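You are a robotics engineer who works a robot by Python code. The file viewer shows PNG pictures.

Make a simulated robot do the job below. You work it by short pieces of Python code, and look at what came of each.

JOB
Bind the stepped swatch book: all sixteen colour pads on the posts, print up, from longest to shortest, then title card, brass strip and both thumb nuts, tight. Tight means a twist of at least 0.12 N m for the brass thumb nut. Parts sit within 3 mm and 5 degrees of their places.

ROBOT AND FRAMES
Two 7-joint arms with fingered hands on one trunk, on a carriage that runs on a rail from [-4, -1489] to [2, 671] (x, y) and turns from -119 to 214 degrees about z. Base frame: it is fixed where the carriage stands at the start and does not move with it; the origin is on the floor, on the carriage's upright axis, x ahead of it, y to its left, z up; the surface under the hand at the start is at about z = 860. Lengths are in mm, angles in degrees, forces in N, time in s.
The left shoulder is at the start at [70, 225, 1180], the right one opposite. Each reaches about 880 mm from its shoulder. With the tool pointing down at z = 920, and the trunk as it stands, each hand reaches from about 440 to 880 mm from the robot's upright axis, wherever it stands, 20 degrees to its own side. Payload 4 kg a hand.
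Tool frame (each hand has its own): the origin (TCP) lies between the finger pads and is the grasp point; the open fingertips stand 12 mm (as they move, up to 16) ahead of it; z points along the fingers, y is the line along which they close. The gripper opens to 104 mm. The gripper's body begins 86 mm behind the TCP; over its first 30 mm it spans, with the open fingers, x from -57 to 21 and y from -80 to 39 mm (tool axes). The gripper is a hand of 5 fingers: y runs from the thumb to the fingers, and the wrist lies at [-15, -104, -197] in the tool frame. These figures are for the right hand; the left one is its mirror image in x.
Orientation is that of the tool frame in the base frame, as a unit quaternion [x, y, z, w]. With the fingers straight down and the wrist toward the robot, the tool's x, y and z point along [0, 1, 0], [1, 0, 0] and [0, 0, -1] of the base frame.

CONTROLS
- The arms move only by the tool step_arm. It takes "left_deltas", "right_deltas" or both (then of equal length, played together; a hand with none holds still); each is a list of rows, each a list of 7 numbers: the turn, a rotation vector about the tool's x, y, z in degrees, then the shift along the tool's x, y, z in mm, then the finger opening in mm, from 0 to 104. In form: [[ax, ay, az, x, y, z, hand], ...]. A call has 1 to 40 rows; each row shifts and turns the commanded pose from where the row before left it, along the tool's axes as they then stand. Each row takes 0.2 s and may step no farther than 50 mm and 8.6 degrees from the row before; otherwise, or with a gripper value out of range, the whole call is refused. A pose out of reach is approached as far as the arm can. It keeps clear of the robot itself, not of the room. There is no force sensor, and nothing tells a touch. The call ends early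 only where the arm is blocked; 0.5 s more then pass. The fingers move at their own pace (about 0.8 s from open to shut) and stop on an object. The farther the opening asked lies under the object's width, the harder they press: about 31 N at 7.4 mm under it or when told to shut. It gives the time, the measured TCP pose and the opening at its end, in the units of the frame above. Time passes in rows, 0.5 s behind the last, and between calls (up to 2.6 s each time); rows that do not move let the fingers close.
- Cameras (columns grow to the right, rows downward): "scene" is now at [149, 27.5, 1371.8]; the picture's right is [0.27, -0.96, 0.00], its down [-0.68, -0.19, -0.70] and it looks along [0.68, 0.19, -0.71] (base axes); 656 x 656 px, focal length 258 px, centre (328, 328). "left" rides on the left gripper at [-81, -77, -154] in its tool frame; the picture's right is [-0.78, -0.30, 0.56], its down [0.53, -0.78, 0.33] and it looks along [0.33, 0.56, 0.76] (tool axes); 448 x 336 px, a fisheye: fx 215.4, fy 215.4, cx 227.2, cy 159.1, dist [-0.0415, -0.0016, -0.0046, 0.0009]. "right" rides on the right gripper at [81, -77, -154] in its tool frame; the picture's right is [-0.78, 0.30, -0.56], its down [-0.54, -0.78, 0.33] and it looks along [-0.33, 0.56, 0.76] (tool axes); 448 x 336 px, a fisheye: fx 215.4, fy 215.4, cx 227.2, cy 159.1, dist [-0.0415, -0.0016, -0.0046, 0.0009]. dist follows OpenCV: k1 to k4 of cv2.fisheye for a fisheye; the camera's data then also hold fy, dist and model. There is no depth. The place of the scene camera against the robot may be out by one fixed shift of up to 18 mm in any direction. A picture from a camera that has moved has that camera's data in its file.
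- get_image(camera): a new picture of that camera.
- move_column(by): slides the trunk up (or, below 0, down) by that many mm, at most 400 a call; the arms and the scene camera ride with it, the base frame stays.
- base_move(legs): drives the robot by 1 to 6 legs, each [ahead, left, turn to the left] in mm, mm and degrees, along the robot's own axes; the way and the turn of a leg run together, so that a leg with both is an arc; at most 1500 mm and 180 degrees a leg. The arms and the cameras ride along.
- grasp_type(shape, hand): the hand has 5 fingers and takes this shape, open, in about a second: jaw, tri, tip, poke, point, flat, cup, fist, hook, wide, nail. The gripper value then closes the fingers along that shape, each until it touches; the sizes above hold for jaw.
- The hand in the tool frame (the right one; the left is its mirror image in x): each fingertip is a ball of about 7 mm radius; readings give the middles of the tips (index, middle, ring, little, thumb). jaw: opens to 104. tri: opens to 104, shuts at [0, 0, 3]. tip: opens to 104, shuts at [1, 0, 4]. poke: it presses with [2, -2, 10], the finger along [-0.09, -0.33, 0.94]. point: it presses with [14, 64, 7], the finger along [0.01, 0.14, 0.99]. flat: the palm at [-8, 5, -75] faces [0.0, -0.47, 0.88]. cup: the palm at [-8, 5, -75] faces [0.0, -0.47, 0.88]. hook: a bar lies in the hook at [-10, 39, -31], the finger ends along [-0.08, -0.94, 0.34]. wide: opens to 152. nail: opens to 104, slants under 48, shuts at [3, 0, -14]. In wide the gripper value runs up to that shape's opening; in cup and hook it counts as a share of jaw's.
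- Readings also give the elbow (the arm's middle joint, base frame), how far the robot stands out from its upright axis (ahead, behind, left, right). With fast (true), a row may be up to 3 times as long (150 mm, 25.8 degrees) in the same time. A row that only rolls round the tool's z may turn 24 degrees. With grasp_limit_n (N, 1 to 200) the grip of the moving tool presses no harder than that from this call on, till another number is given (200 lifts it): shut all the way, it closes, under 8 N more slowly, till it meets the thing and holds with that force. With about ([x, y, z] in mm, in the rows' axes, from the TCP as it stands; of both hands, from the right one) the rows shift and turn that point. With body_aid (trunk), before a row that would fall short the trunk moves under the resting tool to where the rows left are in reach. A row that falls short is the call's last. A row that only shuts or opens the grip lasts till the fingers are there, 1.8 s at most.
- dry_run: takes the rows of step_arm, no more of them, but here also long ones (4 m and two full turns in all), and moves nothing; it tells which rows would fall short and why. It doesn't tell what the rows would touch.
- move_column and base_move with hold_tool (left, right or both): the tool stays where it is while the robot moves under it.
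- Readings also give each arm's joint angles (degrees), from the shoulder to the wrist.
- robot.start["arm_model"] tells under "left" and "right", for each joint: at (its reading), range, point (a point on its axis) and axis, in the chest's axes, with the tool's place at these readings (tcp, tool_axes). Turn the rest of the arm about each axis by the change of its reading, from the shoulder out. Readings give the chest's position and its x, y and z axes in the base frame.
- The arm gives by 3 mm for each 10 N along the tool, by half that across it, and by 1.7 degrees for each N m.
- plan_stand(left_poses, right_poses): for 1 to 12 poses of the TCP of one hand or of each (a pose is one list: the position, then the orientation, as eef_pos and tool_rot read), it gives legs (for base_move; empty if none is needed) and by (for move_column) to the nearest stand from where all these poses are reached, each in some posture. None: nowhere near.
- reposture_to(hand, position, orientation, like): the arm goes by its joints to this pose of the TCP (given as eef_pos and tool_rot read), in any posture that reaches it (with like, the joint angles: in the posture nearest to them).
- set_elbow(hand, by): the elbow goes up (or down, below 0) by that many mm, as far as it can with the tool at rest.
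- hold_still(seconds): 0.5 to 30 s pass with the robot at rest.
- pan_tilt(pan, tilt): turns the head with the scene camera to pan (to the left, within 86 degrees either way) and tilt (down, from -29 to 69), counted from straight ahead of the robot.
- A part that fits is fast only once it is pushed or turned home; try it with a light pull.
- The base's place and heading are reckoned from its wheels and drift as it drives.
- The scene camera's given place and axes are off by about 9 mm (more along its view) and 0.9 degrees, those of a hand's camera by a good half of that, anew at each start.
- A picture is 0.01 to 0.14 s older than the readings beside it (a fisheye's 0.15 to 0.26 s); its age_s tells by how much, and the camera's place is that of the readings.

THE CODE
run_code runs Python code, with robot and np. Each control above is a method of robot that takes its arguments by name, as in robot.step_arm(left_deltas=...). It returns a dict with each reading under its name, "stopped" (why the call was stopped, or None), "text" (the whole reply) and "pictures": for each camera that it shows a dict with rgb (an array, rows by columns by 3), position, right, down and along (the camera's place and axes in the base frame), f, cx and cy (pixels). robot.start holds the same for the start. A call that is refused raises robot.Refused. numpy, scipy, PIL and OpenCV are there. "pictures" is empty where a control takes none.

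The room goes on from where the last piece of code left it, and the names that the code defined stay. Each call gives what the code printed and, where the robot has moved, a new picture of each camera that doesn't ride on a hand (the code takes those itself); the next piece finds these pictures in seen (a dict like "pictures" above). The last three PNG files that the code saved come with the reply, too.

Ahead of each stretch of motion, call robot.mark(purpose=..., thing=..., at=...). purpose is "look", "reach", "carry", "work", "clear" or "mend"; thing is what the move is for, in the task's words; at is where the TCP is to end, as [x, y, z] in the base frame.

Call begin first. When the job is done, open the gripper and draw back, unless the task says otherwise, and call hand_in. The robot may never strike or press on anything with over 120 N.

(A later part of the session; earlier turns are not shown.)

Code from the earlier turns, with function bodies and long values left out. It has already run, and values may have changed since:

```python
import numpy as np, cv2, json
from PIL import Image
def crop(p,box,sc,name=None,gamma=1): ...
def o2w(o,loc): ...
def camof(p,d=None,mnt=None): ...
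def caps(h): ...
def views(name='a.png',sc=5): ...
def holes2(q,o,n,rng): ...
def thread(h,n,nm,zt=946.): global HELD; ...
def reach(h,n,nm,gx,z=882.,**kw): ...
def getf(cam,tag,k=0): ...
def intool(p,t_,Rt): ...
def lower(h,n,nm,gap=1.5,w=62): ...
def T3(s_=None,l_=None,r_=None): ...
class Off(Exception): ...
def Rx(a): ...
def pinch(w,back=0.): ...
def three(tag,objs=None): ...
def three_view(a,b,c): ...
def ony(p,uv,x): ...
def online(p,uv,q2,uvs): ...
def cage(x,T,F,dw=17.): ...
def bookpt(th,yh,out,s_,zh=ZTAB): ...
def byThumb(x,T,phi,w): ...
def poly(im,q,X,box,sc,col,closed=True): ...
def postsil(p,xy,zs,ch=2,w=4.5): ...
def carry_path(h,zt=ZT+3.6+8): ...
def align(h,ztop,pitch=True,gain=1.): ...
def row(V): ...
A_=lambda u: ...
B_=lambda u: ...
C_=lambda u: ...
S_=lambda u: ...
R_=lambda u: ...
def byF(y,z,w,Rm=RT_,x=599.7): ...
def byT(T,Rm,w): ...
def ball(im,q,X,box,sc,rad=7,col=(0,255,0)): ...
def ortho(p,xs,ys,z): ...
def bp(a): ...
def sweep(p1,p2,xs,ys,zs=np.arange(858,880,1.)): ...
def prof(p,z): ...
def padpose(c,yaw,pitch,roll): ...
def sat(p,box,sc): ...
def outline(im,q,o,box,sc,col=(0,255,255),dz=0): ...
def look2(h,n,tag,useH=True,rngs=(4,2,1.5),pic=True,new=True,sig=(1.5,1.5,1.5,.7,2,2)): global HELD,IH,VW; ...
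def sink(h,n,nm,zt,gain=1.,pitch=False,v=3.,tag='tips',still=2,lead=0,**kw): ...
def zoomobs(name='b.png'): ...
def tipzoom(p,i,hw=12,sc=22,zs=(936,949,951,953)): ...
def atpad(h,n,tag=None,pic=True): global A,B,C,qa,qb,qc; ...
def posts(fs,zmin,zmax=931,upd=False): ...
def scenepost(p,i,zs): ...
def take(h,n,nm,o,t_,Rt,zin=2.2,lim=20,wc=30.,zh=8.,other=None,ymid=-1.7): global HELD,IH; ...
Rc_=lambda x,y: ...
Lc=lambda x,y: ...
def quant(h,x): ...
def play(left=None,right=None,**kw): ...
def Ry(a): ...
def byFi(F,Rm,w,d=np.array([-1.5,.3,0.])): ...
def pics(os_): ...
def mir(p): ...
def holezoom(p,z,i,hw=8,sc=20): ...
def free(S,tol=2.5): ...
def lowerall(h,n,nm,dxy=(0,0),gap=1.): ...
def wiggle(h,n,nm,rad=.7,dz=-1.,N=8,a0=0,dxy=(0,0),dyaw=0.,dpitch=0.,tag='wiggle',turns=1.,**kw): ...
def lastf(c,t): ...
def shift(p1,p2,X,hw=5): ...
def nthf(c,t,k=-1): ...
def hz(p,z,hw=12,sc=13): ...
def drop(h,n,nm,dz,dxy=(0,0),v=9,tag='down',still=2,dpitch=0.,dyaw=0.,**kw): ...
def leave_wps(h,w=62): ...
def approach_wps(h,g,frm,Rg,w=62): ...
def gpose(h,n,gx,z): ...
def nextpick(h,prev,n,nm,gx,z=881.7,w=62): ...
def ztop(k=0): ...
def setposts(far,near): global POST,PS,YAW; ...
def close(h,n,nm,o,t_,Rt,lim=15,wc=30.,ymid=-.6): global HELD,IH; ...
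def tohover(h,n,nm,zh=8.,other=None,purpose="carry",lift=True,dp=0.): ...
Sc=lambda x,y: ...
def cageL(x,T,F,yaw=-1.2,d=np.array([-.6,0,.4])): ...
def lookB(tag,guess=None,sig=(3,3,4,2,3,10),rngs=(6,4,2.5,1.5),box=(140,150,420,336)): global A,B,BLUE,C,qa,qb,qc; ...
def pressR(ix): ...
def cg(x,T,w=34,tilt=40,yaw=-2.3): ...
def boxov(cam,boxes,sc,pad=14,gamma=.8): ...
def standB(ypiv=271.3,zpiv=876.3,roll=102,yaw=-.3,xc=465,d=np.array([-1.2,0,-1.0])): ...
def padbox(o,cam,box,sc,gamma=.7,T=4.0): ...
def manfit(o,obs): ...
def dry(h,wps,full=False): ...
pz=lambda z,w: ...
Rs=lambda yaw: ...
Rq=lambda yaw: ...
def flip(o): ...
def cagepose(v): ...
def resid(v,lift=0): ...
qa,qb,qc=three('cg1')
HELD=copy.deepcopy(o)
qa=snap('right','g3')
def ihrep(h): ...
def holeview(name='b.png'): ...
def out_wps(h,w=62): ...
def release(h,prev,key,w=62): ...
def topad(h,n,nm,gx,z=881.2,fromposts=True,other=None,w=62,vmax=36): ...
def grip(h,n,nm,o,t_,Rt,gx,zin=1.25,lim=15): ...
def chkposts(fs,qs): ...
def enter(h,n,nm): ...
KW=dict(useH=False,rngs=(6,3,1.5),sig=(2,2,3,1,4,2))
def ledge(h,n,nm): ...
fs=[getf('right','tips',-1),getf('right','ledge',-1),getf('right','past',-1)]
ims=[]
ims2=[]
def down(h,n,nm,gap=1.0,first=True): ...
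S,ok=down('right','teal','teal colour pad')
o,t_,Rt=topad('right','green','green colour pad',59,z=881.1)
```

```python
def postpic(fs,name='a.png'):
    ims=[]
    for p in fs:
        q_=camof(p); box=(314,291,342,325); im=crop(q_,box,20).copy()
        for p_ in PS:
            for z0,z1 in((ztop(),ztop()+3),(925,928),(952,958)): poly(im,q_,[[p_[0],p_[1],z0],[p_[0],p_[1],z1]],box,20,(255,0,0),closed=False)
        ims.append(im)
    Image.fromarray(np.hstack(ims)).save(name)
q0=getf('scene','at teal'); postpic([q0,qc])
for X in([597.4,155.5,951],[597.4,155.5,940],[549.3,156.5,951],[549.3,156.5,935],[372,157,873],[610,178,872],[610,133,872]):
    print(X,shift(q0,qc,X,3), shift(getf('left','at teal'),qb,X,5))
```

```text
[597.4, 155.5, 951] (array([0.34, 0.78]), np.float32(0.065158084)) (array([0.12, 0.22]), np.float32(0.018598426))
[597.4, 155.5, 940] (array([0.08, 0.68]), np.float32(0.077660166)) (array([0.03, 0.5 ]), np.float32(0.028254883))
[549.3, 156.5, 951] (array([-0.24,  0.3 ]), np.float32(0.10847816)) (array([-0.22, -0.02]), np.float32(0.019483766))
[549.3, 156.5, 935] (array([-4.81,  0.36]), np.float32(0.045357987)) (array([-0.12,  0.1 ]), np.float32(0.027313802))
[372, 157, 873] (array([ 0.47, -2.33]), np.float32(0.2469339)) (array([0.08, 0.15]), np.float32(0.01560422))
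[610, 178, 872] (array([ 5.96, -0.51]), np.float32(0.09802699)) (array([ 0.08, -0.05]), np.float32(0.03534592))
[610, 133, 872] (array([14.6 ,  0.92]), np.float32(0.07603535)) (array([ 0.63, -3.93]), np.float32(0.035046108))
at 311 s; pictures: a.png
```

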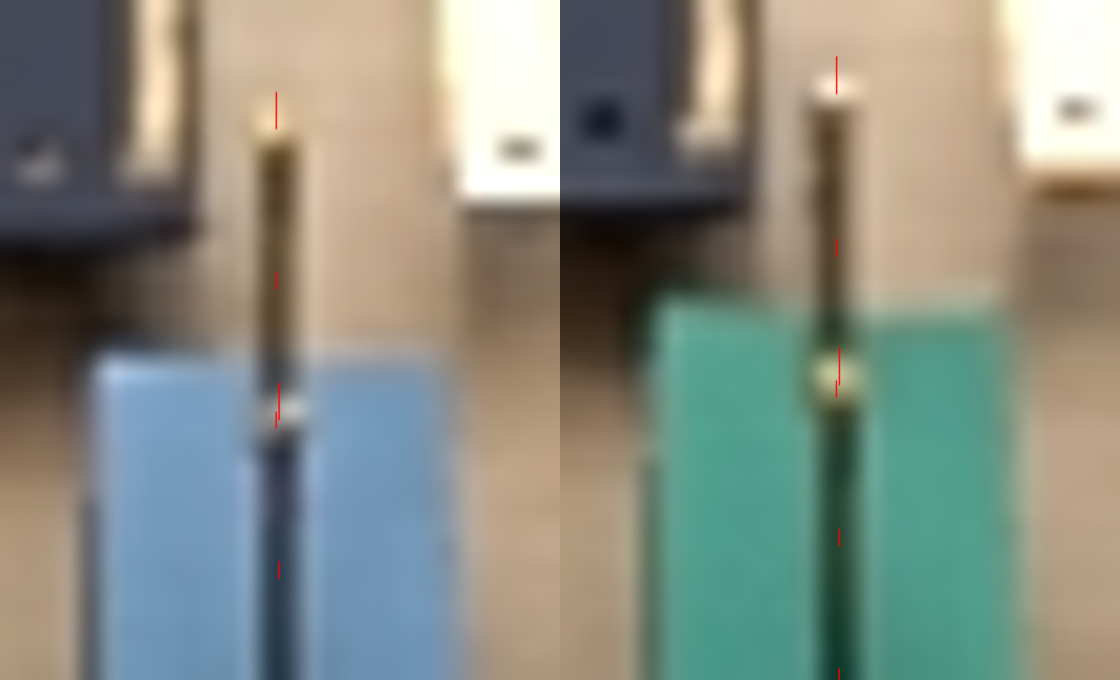

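```python
setposts((597.35,155.95),(549.2,156.6))
grip('right','green','green colour pad',o,t_,Rt,59.4,1.3)
S=tohover('right','green','green colour pad',zh=18); ihrep('right')
assert np.abs(S['err']).max()<4 and min(S['cnt'][:2])>15
S,ok=enter('right','green','green colour pad'); print(ok)
```

```text
posts [array([597.35, 155.95]), array([549.2, 156.6])] yaw -0.77
right cmd [ 639.69 -113.74  881.7 ] err [-0.09  0.44 -0.3 ] rot [ 0.    0.   -0.11] w 36.9 t 312.5 n 1
[[8.6, 25.2, 4.1], [-9.4, 25.9, 4.0], [-25.3, -7.3, -59.8], [-35.0, -7.9, -65.7], [-0.5, -29.4, 3.1]]
right cmd [539.84 156.28 974.55] err [-1.24  0.72  0.65] rot [ 0.23 -0.   -0.08] w 36.3 t 316.1 n 17
off [-1.23  2.35  0.41] [ 0.03 -0.15 -0.05] sd [0.25 0.3  0.41] | by hand: err [-0.15  0.5  -0.3   0.54] z [973.96 973.84]
green pose [597.8  155.2  974.56  -0.83  -0.4    0.45] dx [-0.2  -1.23  0.34 -0.01 -0.26  0.46] sd [0.14 0.15 0.16 0.16 0.15 0.51]
    right s0:13/-0.04 s1:14/-0.65 s3:7/-0.07 H [1.] [-0.34 -0.14]
    left s0:18/0.51 s1:18/-0.10 s2:7/0.29 s3:4/0.15 H [0.] [-0.38  0.08]
    scene s0:14/-0.07 s1:14/-0.10 s3:7/-0.58 H None []
FIT err [-0.35 -0.75 -0.51 -0.7 ] z [974.56 974.23] edges [34, 47, 35] in-hand move [ 0.19 -1.25 -0.6 ] width 36.3
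gx 59.2 pinch y,z [-2.56  0.8 ] ypr [ 0.18 -0.25 -0.42]
corr [  0.43   0.69 -17.35] [0.01 0.4  0.06]
right cmd [540.27 156.96 957.2 ] err [0.33 0.74 0.4 ] rot [ 0.23  0.06 -0.14] w 36.4 t 317.2 n 5
off [-0.15  1.61  1.29] [ 0.06  0.06 -0.11] sd [0.22 0.27 0.36] | by hand: err [ 1.15 -0.8   0.99 -0.74] z [957.46 957.64]
green pose [598.81 153.46 958.75  -2.46  -1.24   1.85] dx [-0.43 -0.01 -0.21 -1.63 -1.45  1.37] sd [0.14 0.15 0.16 0.15 0.16 0.51]
    right s0:13/-0.02 s1:5/1.33 s3:7/0.33 H [1.] [-0.23  0.  ]
    left s0:20/0.16 s1:17/-0.07 s2:7/0.52 s3:6/0.81 H [0.] [-0.36  0.23]
    scene s0:15/0.10 s1:14/-0.05 s3:5/-0.97 H None []
FIT err [ 0.66 -2.49  0.55 -1.06] z [958.75 957.71] edges [25, 50, 34] in-hand move [ 0.48 -1.69 -1.29] width 36.4
corr [-0.71  0.75 -6.83] [-0.   -0.    1.69]
right cmd [539.56 157.71 950.36] err [0.24 1.09 0.64] rot [ 0.23 -0.05  0.  ] w 36.8 t 318.5 n 6
off [-0.51  1.71  1.24] [ 0.1  -0.1   0.01] sd [0.2  0.26 0.36] | by hand: err [-0.27  0.22 -0.42  0.12] z [952.04 950.85]
green pose [598.44 156.82 953.57   0.2   -3.     0.41] dx [ 0.63 -0.23 -0.1   0.86 -1.59 -1.49] sd [0.19 0.24 0.23 0.22 0.22 0.53]
    right s0:14/0.10 s1:14/0.48 s3:7/0.17 H None []
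    left s0:21/0.54 s1:15/-0.09 s2:7/0.53 s3:5/0.41 H None []
    scene s0:14/-0.30 s1:14/0.02 s3:6/-0.02 H None []
FIT err [0.29 0.87 0.2  0.05] z [953.57 951.05] edges [35, 48, 34] in-hand move [-0.57  0.64 -1.54] width 36.8
gx 59.4 pinch y,z [-2.82  1.13] ypr [ 0.95 -3.29 -0.31]
False
at 319 s; pictures: scene, a.png, b.png
```

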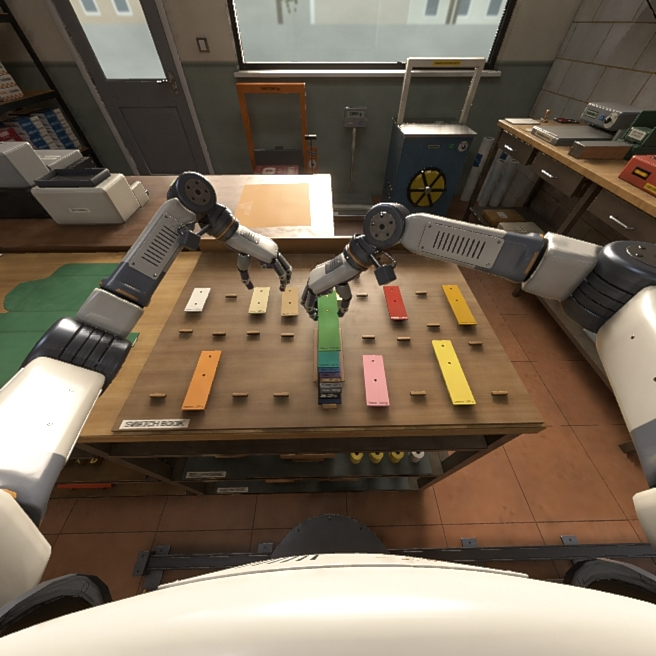

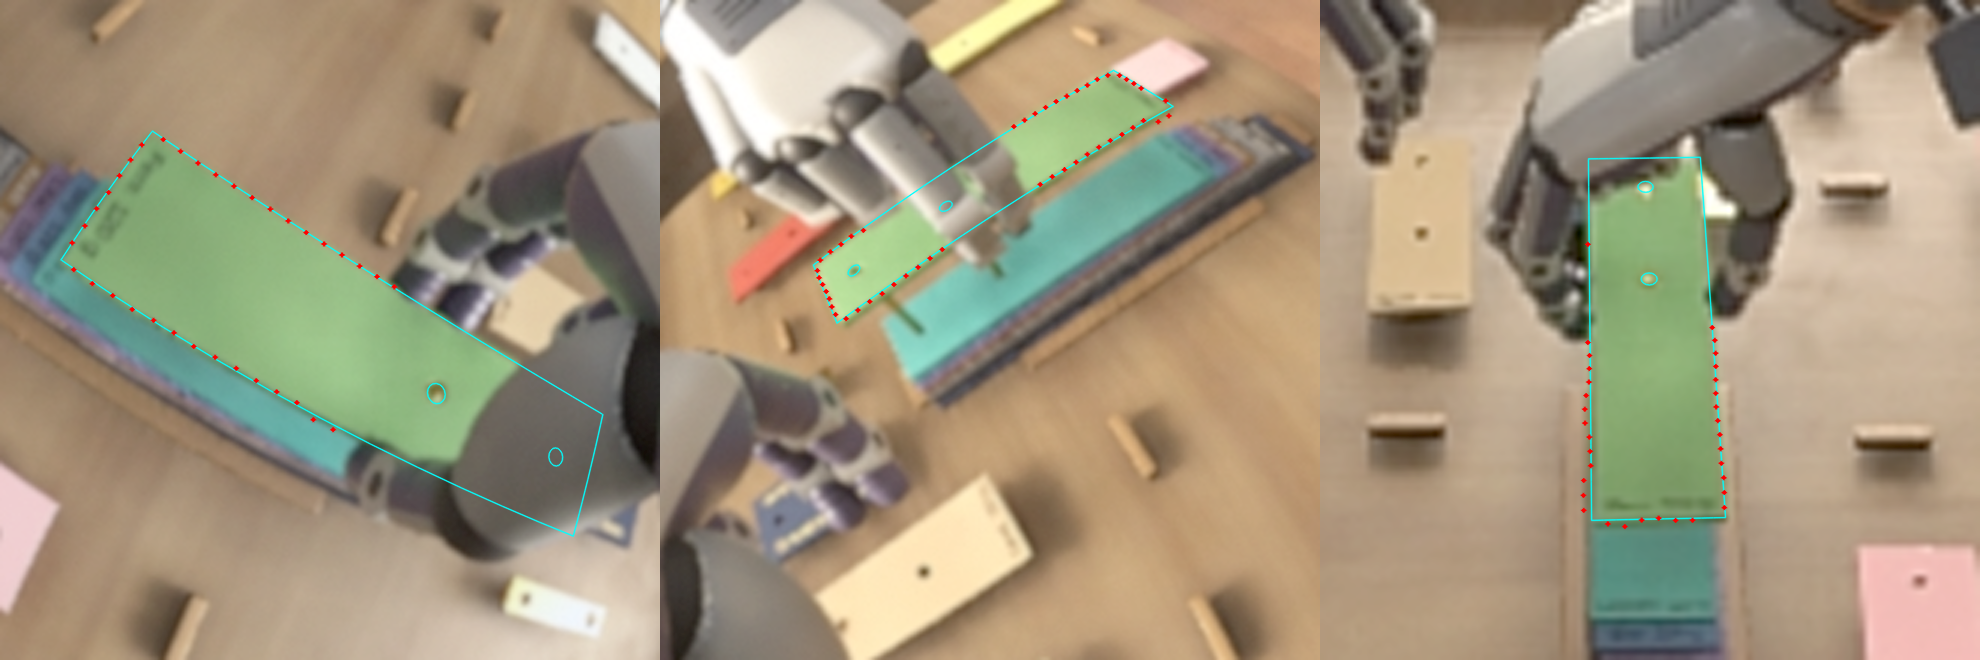

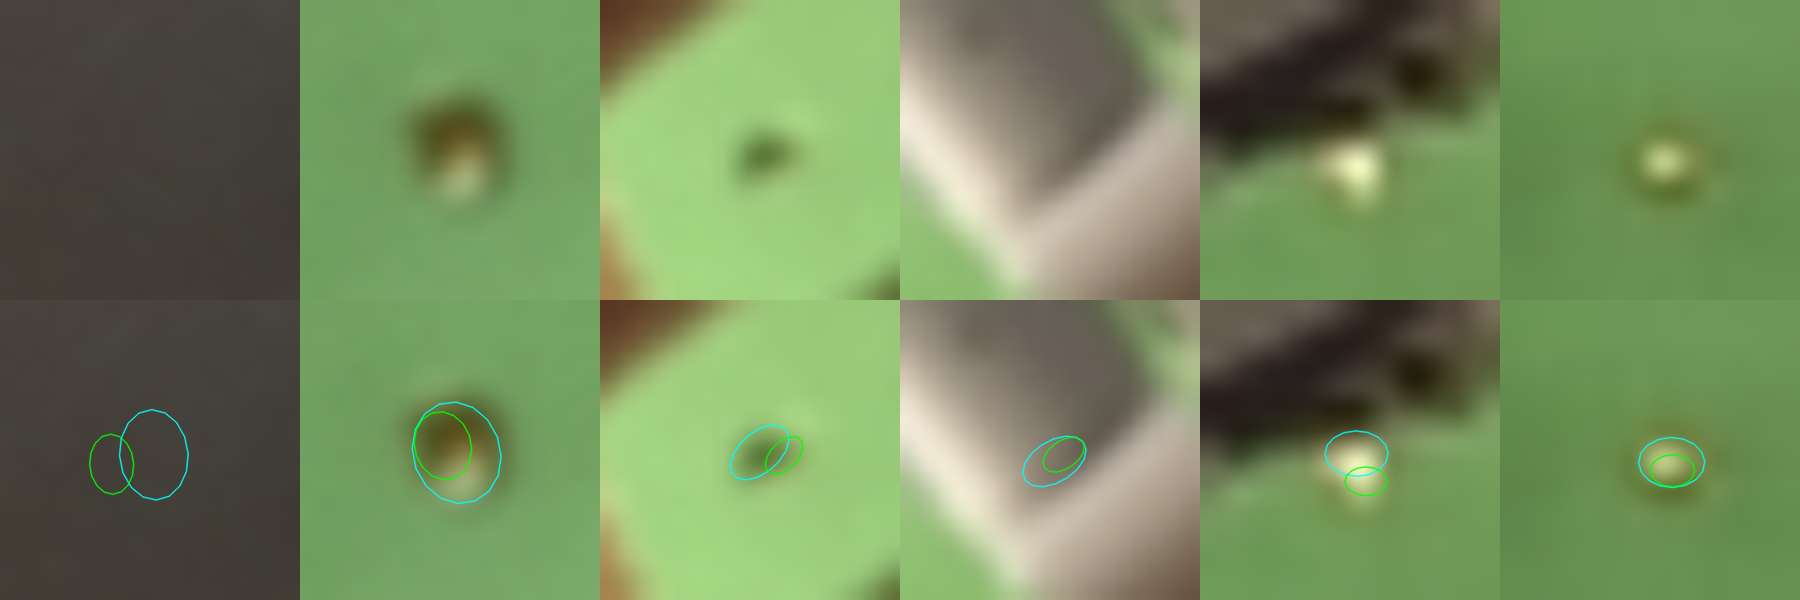

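```python
S=sink('right','green','green colour pad',947.5,pitch=True,lead=1,v=2.0,**KW); ihrep('right'); holeview()
```

```text
corr [-0.18  0.14 -2.96] [ 0.02  3.   -0.97]
right cmd [539.38 157.85 947.4 ] err [0.62 1.95 0.4 ] rot [0.18 0.04 0.05] w 36.8 t 319.6 n 5
off [-0.96  2.28  1.2 ] [ 0.07 -0.02  0.06] sd [0.21 0.26 0.37] | by hand: err [-0.37  0.63 -0.53  0.58] z [947.38 947.45]
green pose [598.02 157.15 946.83  -0.19   0.95  -0.15] dx [ 0.24  0.03  0.35  0.52  0.87 -0.53] sd [0.18 0.24 0.24 0.22 0.24 0.54]
    right s0:14/0.18 s1:14/0.58 s3:7/0.04 H None []
    left s0:18/0.74 s1:15/0.01 s2:7/0.52 s3:6/0.66 H None []
    scene s0:14/-0.64 s1:14/-0.05 s3:6/0.88 H None []
FIT err [-0.13  1.2  -0.29  0.71] z [946.83 947.63] edges [35, 46, 34] in-hand move [-0.27  0.57  0.53] width 36.8
gx 59.6 pinch y,z [-2.79  0.77] ypr [ 0.42 -2.42  0.24]
at 320 s; pictures: scene, a.png, b.png
```

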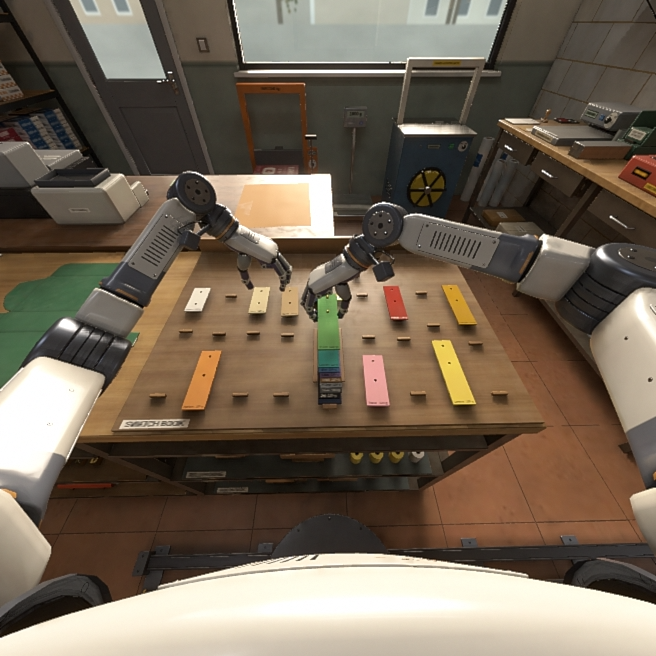

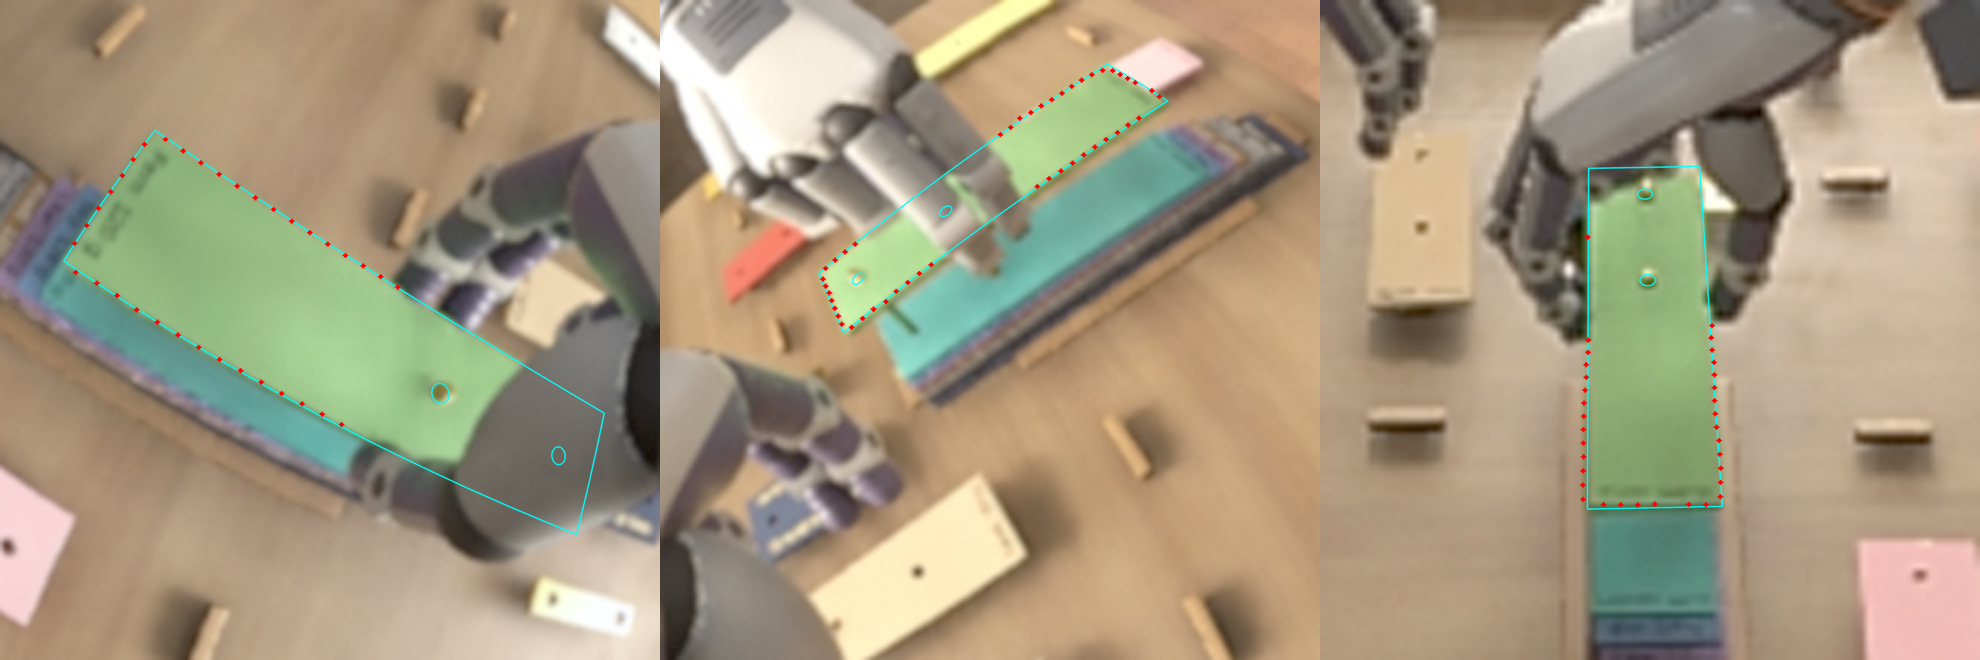

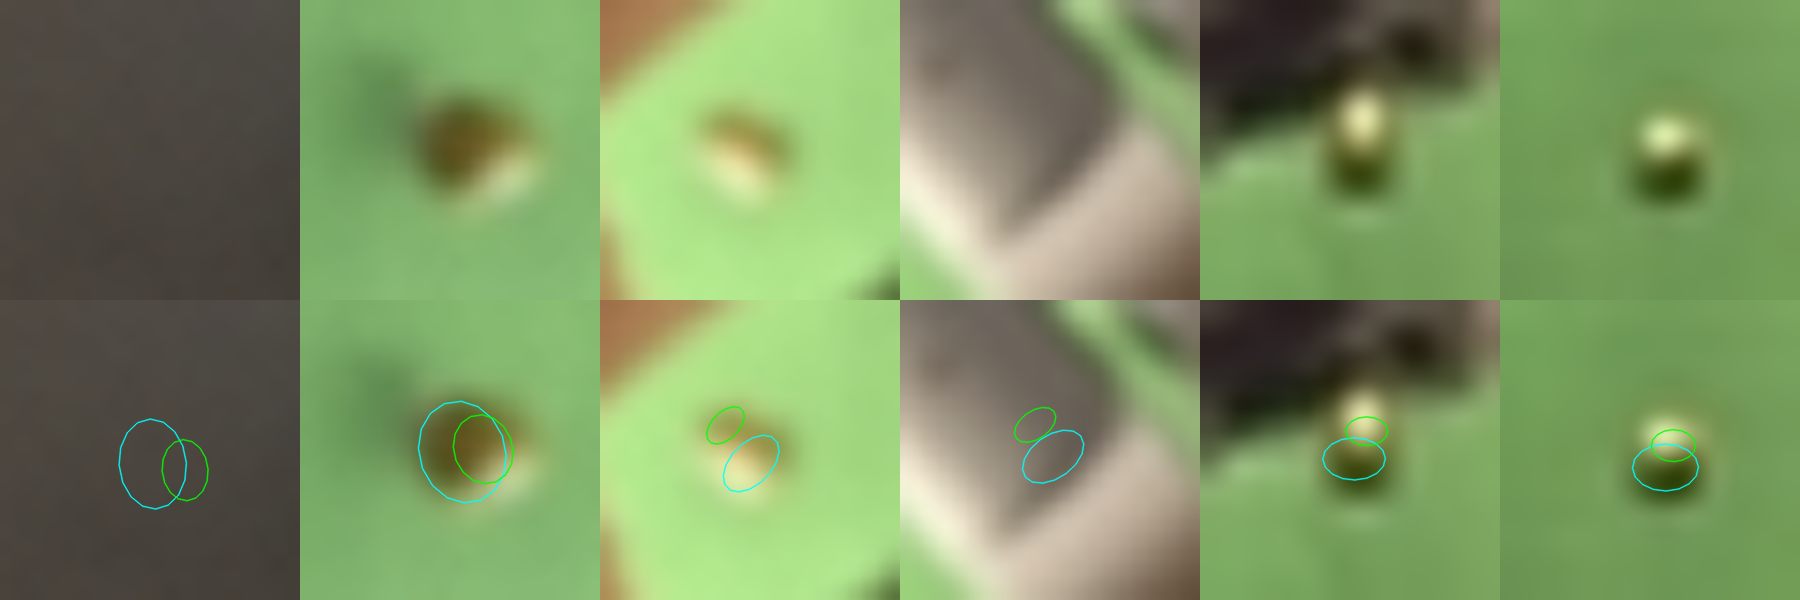

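```python
setposts((597.35,156.2),(549.2,157.0))
S=drop('right','green','green colour pad',-11.3,dxy=(.15,-.1),dyaw=-.3,dpitch=-.5,v=5); ihrep('right'); holeview()
```

```text
posts [array([597.35, 156.2 ]), array([549.2, 157. ])] yaw -0.95
right cmd [539.53 157.75 936.1 ] err [1.37 1.35 1.1 ] rot [ 0.17 -0.03 -0.22] w 36.4 t 320.7 n 5
off [-0.84  1.78  1.22] [ 0.11 -0.06 -0.11] sd [0.2  0.26 0.49] | by hand: err [ 0.12 -0.14 -0.04 -0.39] z [936.11 936.46]
green pose [598.06 156.48 935.11  -0.27   1.34   0.24] dx [-0.19  0.01 -0.03  0.39  0.93  0.34] sd [0.18 0.24 0.25 0.22 0.24 0.54]
    right s0:14/0.13 s1:14/0.38 s3:7/0.17 H None []
    left s0:20/0.54 s1:14/0.06 s2:7/0.43 s3:7/-0.13 H None []
    scene s0:14/-0.94 s1:14/0.01 s3:7/0.54 H None []
FIT err [-0.09  0.28 -0.24 -0.3 ] z [935.11 936.24] edges [35, 48, 35] in-hand move [0.16 0.41 1.01] width 36.4
gx 59.4 pinch y,z [-2.78  0.81] ypr [ 0.03 -1.5  -0.08]
at 321 s; pictures: scene, a.png, b.png
```

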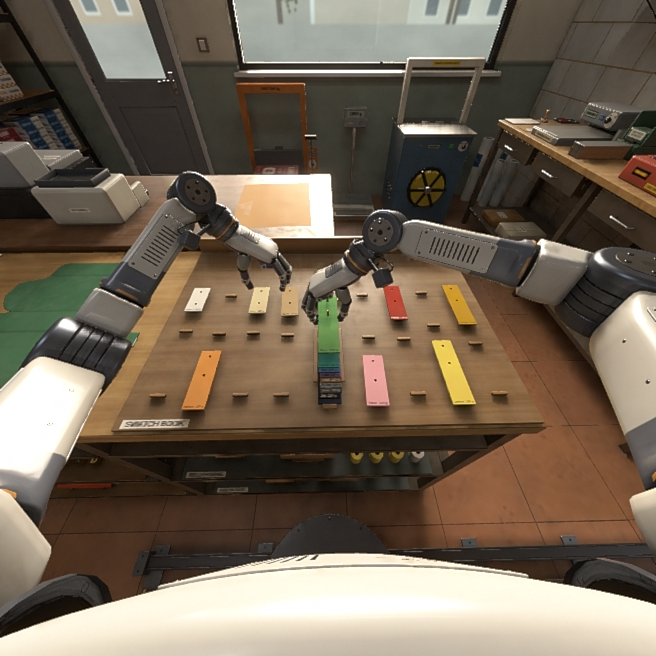

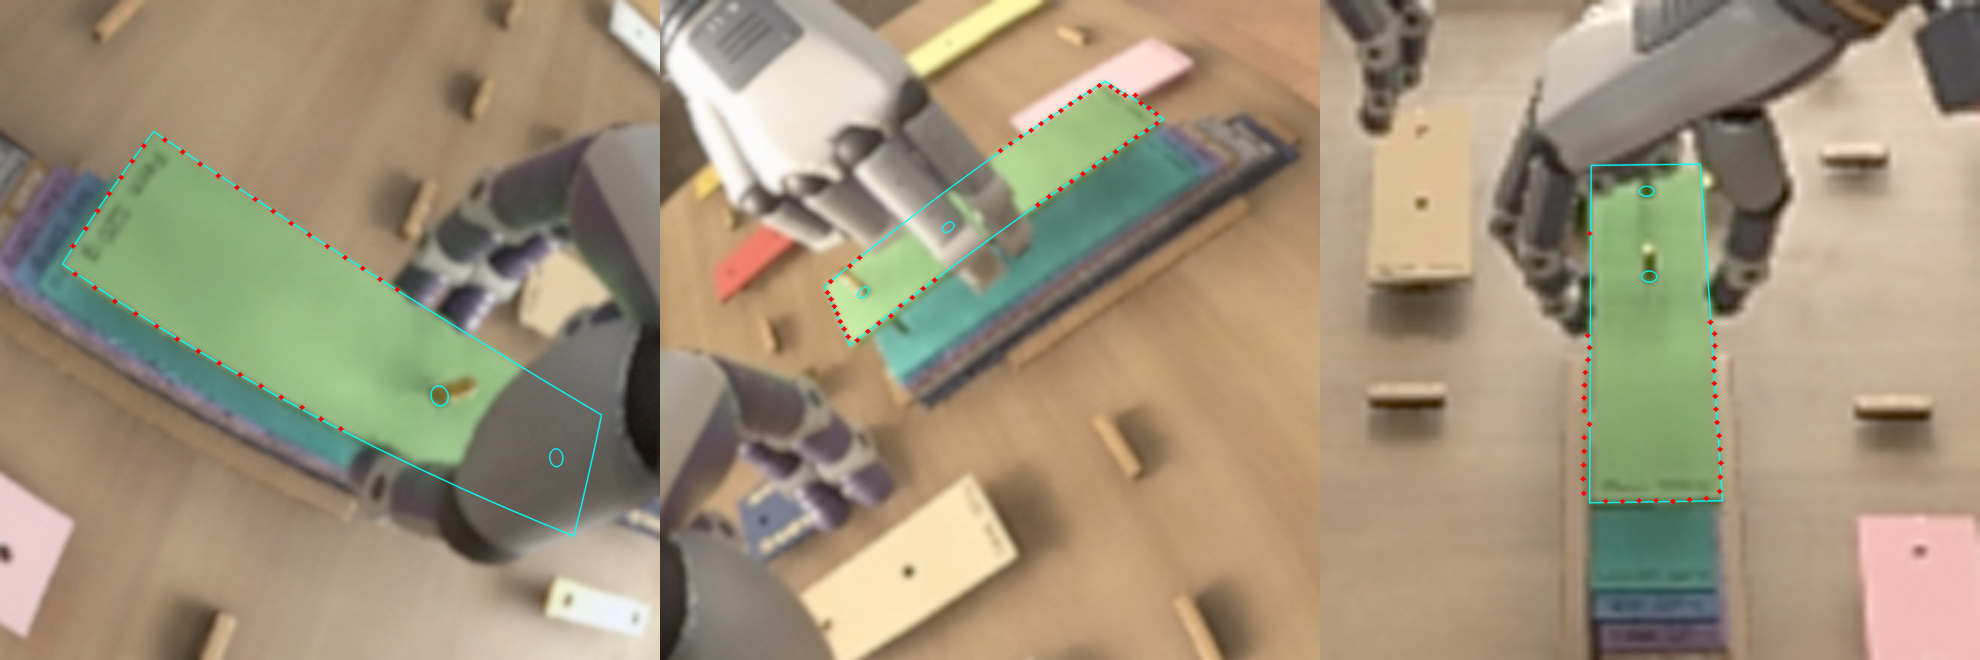

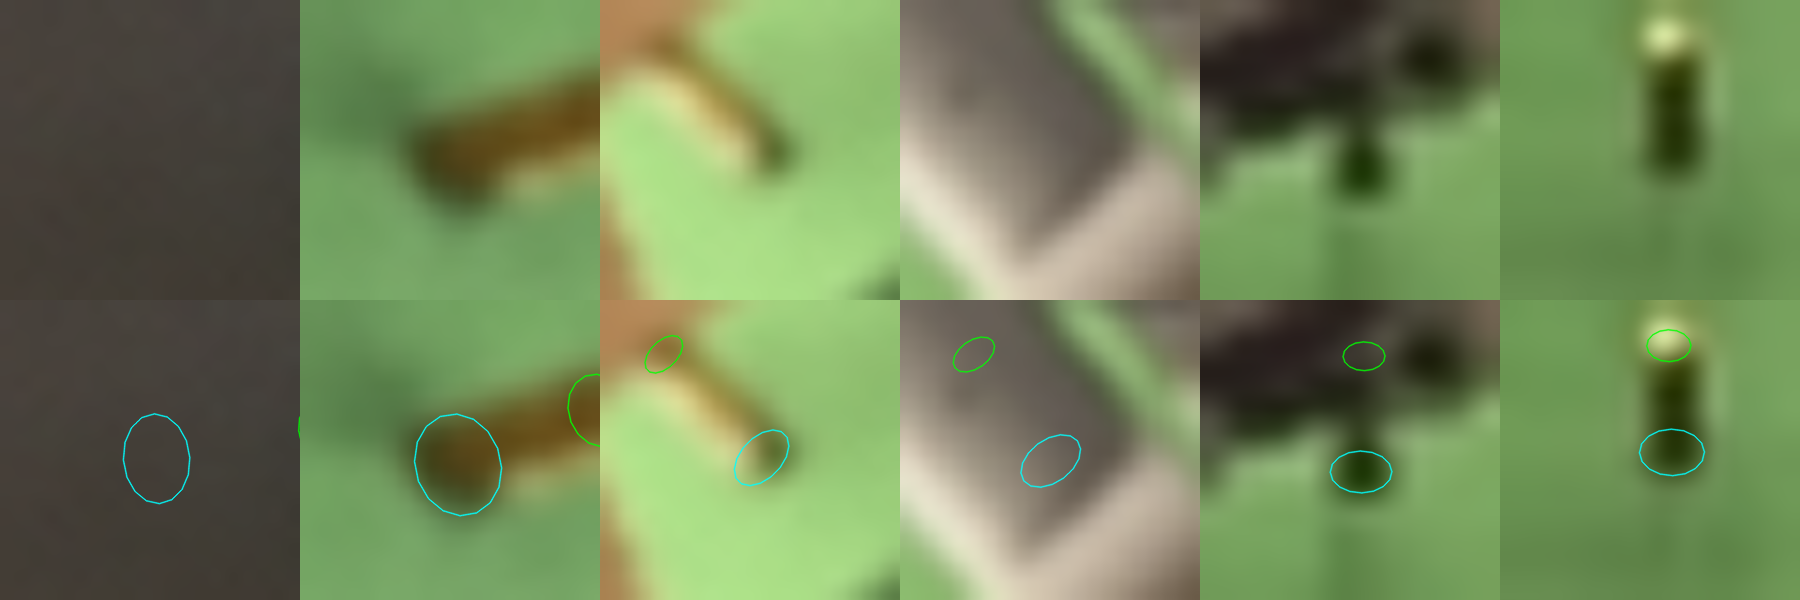

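```python
S=drop('right','green','green colour pad',-4.5,dxy=(.1,.15),dyaw=-.3,dpitch=-.6,v=1.1); ihrep('right')
if S['z'].max()<933.3 and free(S,2):
    S,ok=down('right','green','green colour pad'); print(ok)
holeview()
```

```text
right cmd [539.63 157.9  931.6 ] err [0.17 1.2  2.1 ] rot [0.17 0.11 0.2 ] w 36.5 t 322.2 n 7
off [-0.14  1.68  1.48] [ 0.01 -0.01  0.2 ] sd [0.2  0.26 0.5 ] | by hand: err [ 0.73  0.33  0.57 -0.25] z [931.45 932.11]
green pose [598.45 156.06 933.04  -0.71  -0.86   0.25] dx [-0.42 -0.01 -0.12 -0.44 -1.65  0.1 ] sd [0.19 0.24 0.27 0.22 0.26 0.55]
    right s0:14/0.07 s1:14/0.28 s3:7/0.19 H None []
    left s0:20/0.45 s1:13/0.03 s2:7/0.47 s3:7/-0.10 H None []
    scene s0:14/-0.82 s1:14/-0.13 s3:7/0.12 H None []
FIT err [ 0.3  -0.14  0.15 -0.35] z [933.04 932.32] edges [35, 47, 35] in-hand move [ 0.49 -0.47 -1.57] width 36.5
gx 59.0 pinch y,z [-2.8   0.92] ypr [ 0.48 -3.14 -0.19]
corr [ -0.14   0.27 -13.37] [ 0.01  0.6  -0.17]
right cmd [539.49 158.18 918.23] err [0.61 2.72 1.87] rot [ 0.15 -0.03 -0.21] w 36.5 t 323.3 n 5
off [-0.4   2.57  0.93] [ 0.01 -0.03 -0.1 ] sd [0.18 0.24 0.49] | by hand: err [-0.13  0.53 -0.28  0.73] z [918.52 918.29]
green pose [597.86 156.15 917.38  -1.56   0.98   0.09] dx [-0.14 -0.19  0.16 -0.38  1.26 -0.15] sd [0.2  0.25 0.31 0.23 0.31 0.67]
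    right s0:14/-0.03 s1:14/0.37 s3:7/0.23 H None []
    left s0:19/0.02 s1:5/-0.05 s2:6/0.47 s3:7/-0.15 H None []
    scene s0:14/-0.01 s1:13/-1.29 s3:7/-0.13 H None []
FIT err [-0.29 -0.05 -0.43  0.47] z [917.38 918.21] edges [35, 37, 34] in-hand move [ 0.1  -0.58  1.15] width 36.5
gx 58.9 pinch y,z [-2.99  0.77] ypr [ 0.86 -1.88 -0.07]
corr [  0.18  -0.35 -12.95] [-0.01 -0.59  0.37]
right cmd [539.67 157.83 905.28] err [0.13 2.67 1.52] rot [0.18 0.1  0.  ] w 36.5 t 324.4 n 5
off [-0.41  2.1   0.56] [ 0.13  0.16 -0.01] sd [0.15 0.23 0.51] | by hand: err [-0.08 -0.39 -0.23 -0.26] z [904.46 904.95]
green pose [598.09 155.56 904.89  -1.2    0.74  -0.41] dx [ 0.02 -0.15  0.6  -0.1   0.16 -0.62] sd [0.19 0.25 0.33 0.23 0.3  0.59]
    right s0:14/0.05 s1:14/0.24 s3:7/0.26 H None []
    left s0:19/0.11 s1:12/0.04 s2:5/0.54 s3:7/-0.23 H None []
    scene s0:14/-0.33 s1:11/-1.08 s3:7/0.13 H None []
FIT err [-0.06 -0.64 -0.2  -0.43] z [904.89 905.52] edges [35, 43, 32] in-hand move [-0.   -0.26 -0.44] width 36.5
gx 58.9 pinch y,z [-3.14  0.17] ypr [ 0.97 -1.73  0.55]
want 905.2 tail 906.9066909435567
True
at 324 s; pictures: scene, a.png, b.png
```

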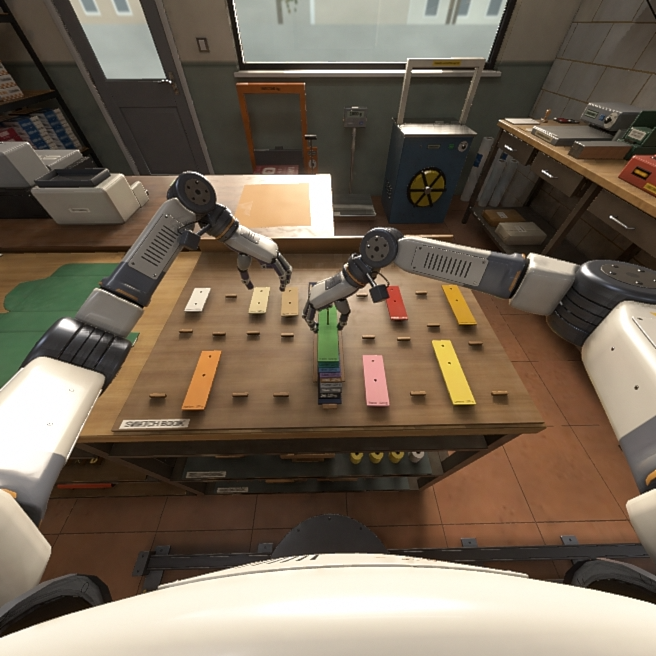

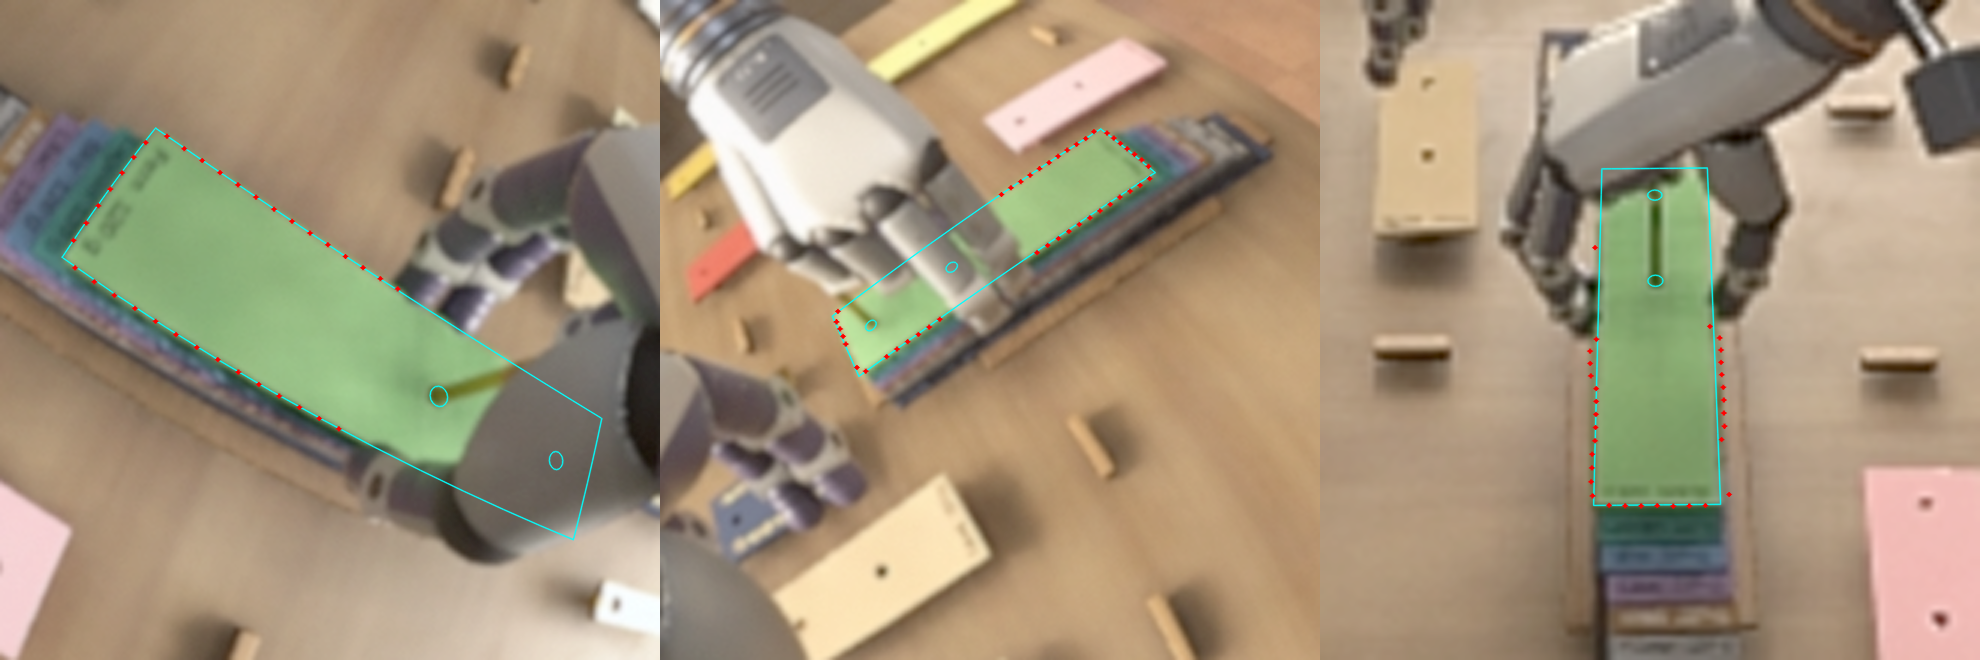

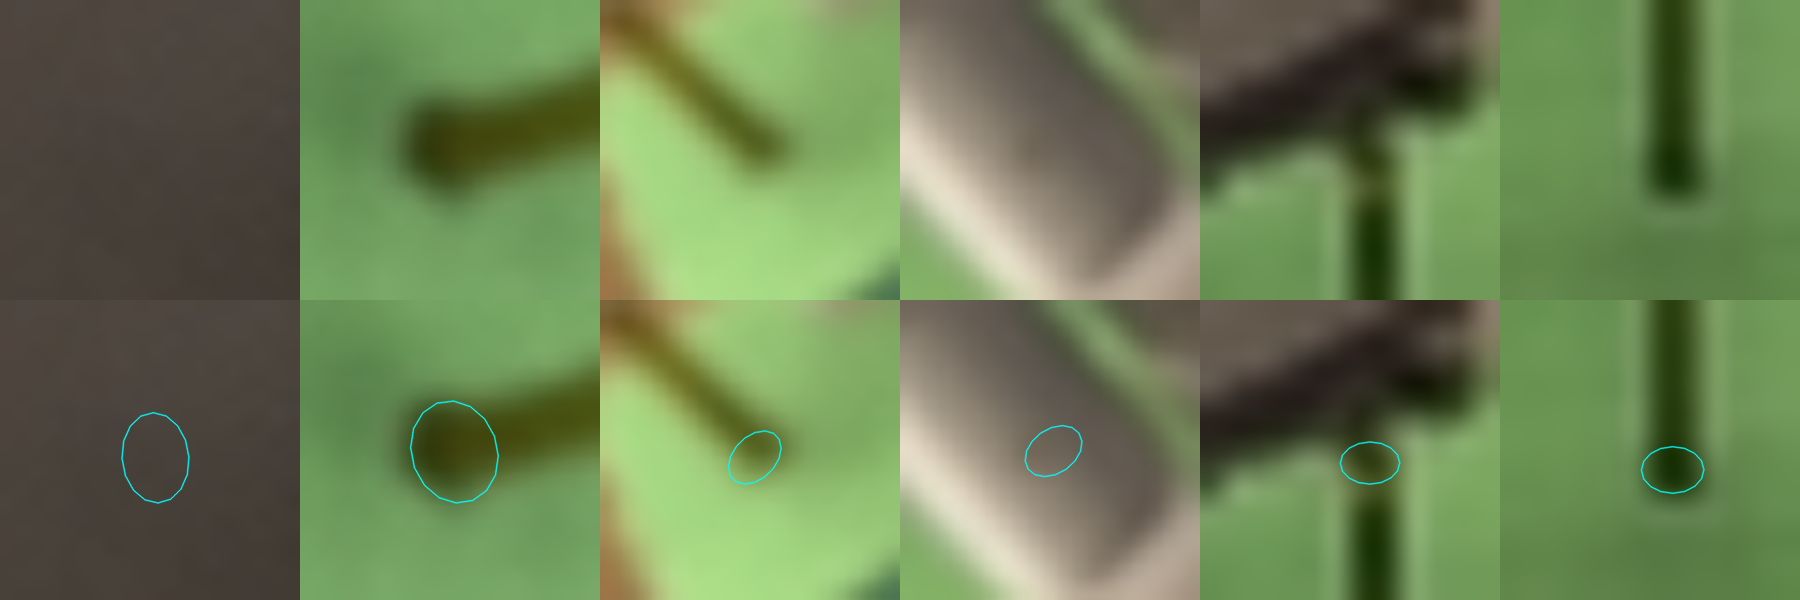

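```python
release('right','green colour pad','green')
h,n,nm='right','yellow','yellow colour pad'
o,t_,Rt=topad(h,n,nm,59,z=881.1)
chkposts([qa,qb],qc)
Image.fromarray(crop(qc,(250,250,410,410),6)).save('b.png')
```

```text
right cmd [539.67 157.83 905.28] err [0.03 2.77 1.42] rot [0.18 0.1  0.  ] w 65.0 t 325.7 n 1
right cmd [ 439.04 -112.35  881.7 ] err [-0.44  1.35  1.4 ] rot [-0.11  0.   -0.11] w 64.7 t 329.5 n 18
right at yellow d [-0.9  -0.06 -1.58  0.01 -0.07  0.03] sd [0.15 0.18 0.31 0.08 0.14 0.06] n 101 rms 0.52
left at yellow d [ 1.25 -0.12  0.99  0.07 -0.07 -0.06] sd [0.32 0.22 0.42 0.08 0.08 0.05] n 144 rms 0.3
scene at yellow d [-0.12  0.14  0.03  0.02  0.01 -0.05] sd [0.51 0.56 0.44 0.04 0.05 0.03] n 306 rms 0.28
off [-2.41  0.45 -0.07]
yellow pose [ 496.72 -113.97  880.05   -0.44   -0.02   -0.02] dx [ 0.29  0.1   0.01 -0.08 -0.02 -0.02] sd [0.18 0.16 0.22 0.33 0.19 0.29]
    right s0:10/-0.03 s1:9/0.02 s3:7/0.04 H None []
    left s2:7/-0.17 H None []
    scene s0:16/-0.15 s1:17/-0.07 s2:1/-0.03 s3:7/-0.24 H None []
in hand [-60.1   -1.77   1.62]
post 0 shift [-0.22 -0.05]  left(6) -0.24 along (0.98,0.21);
post 1 shift [-0.01 -0.  ]  left(3) -0.01 along (1.00,0.00);
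scene y: far -0.27 [-0.1 -0.2 -0.2 -0.3 -0.3 -0.3 -0.4 -0.4]  near -0.58 [-0.5 -0.6 -0.6 -0.6 -0.7 -0.6 -0.6 -0.7]
at 330 s; pictures: scene, a.png, b.png
```

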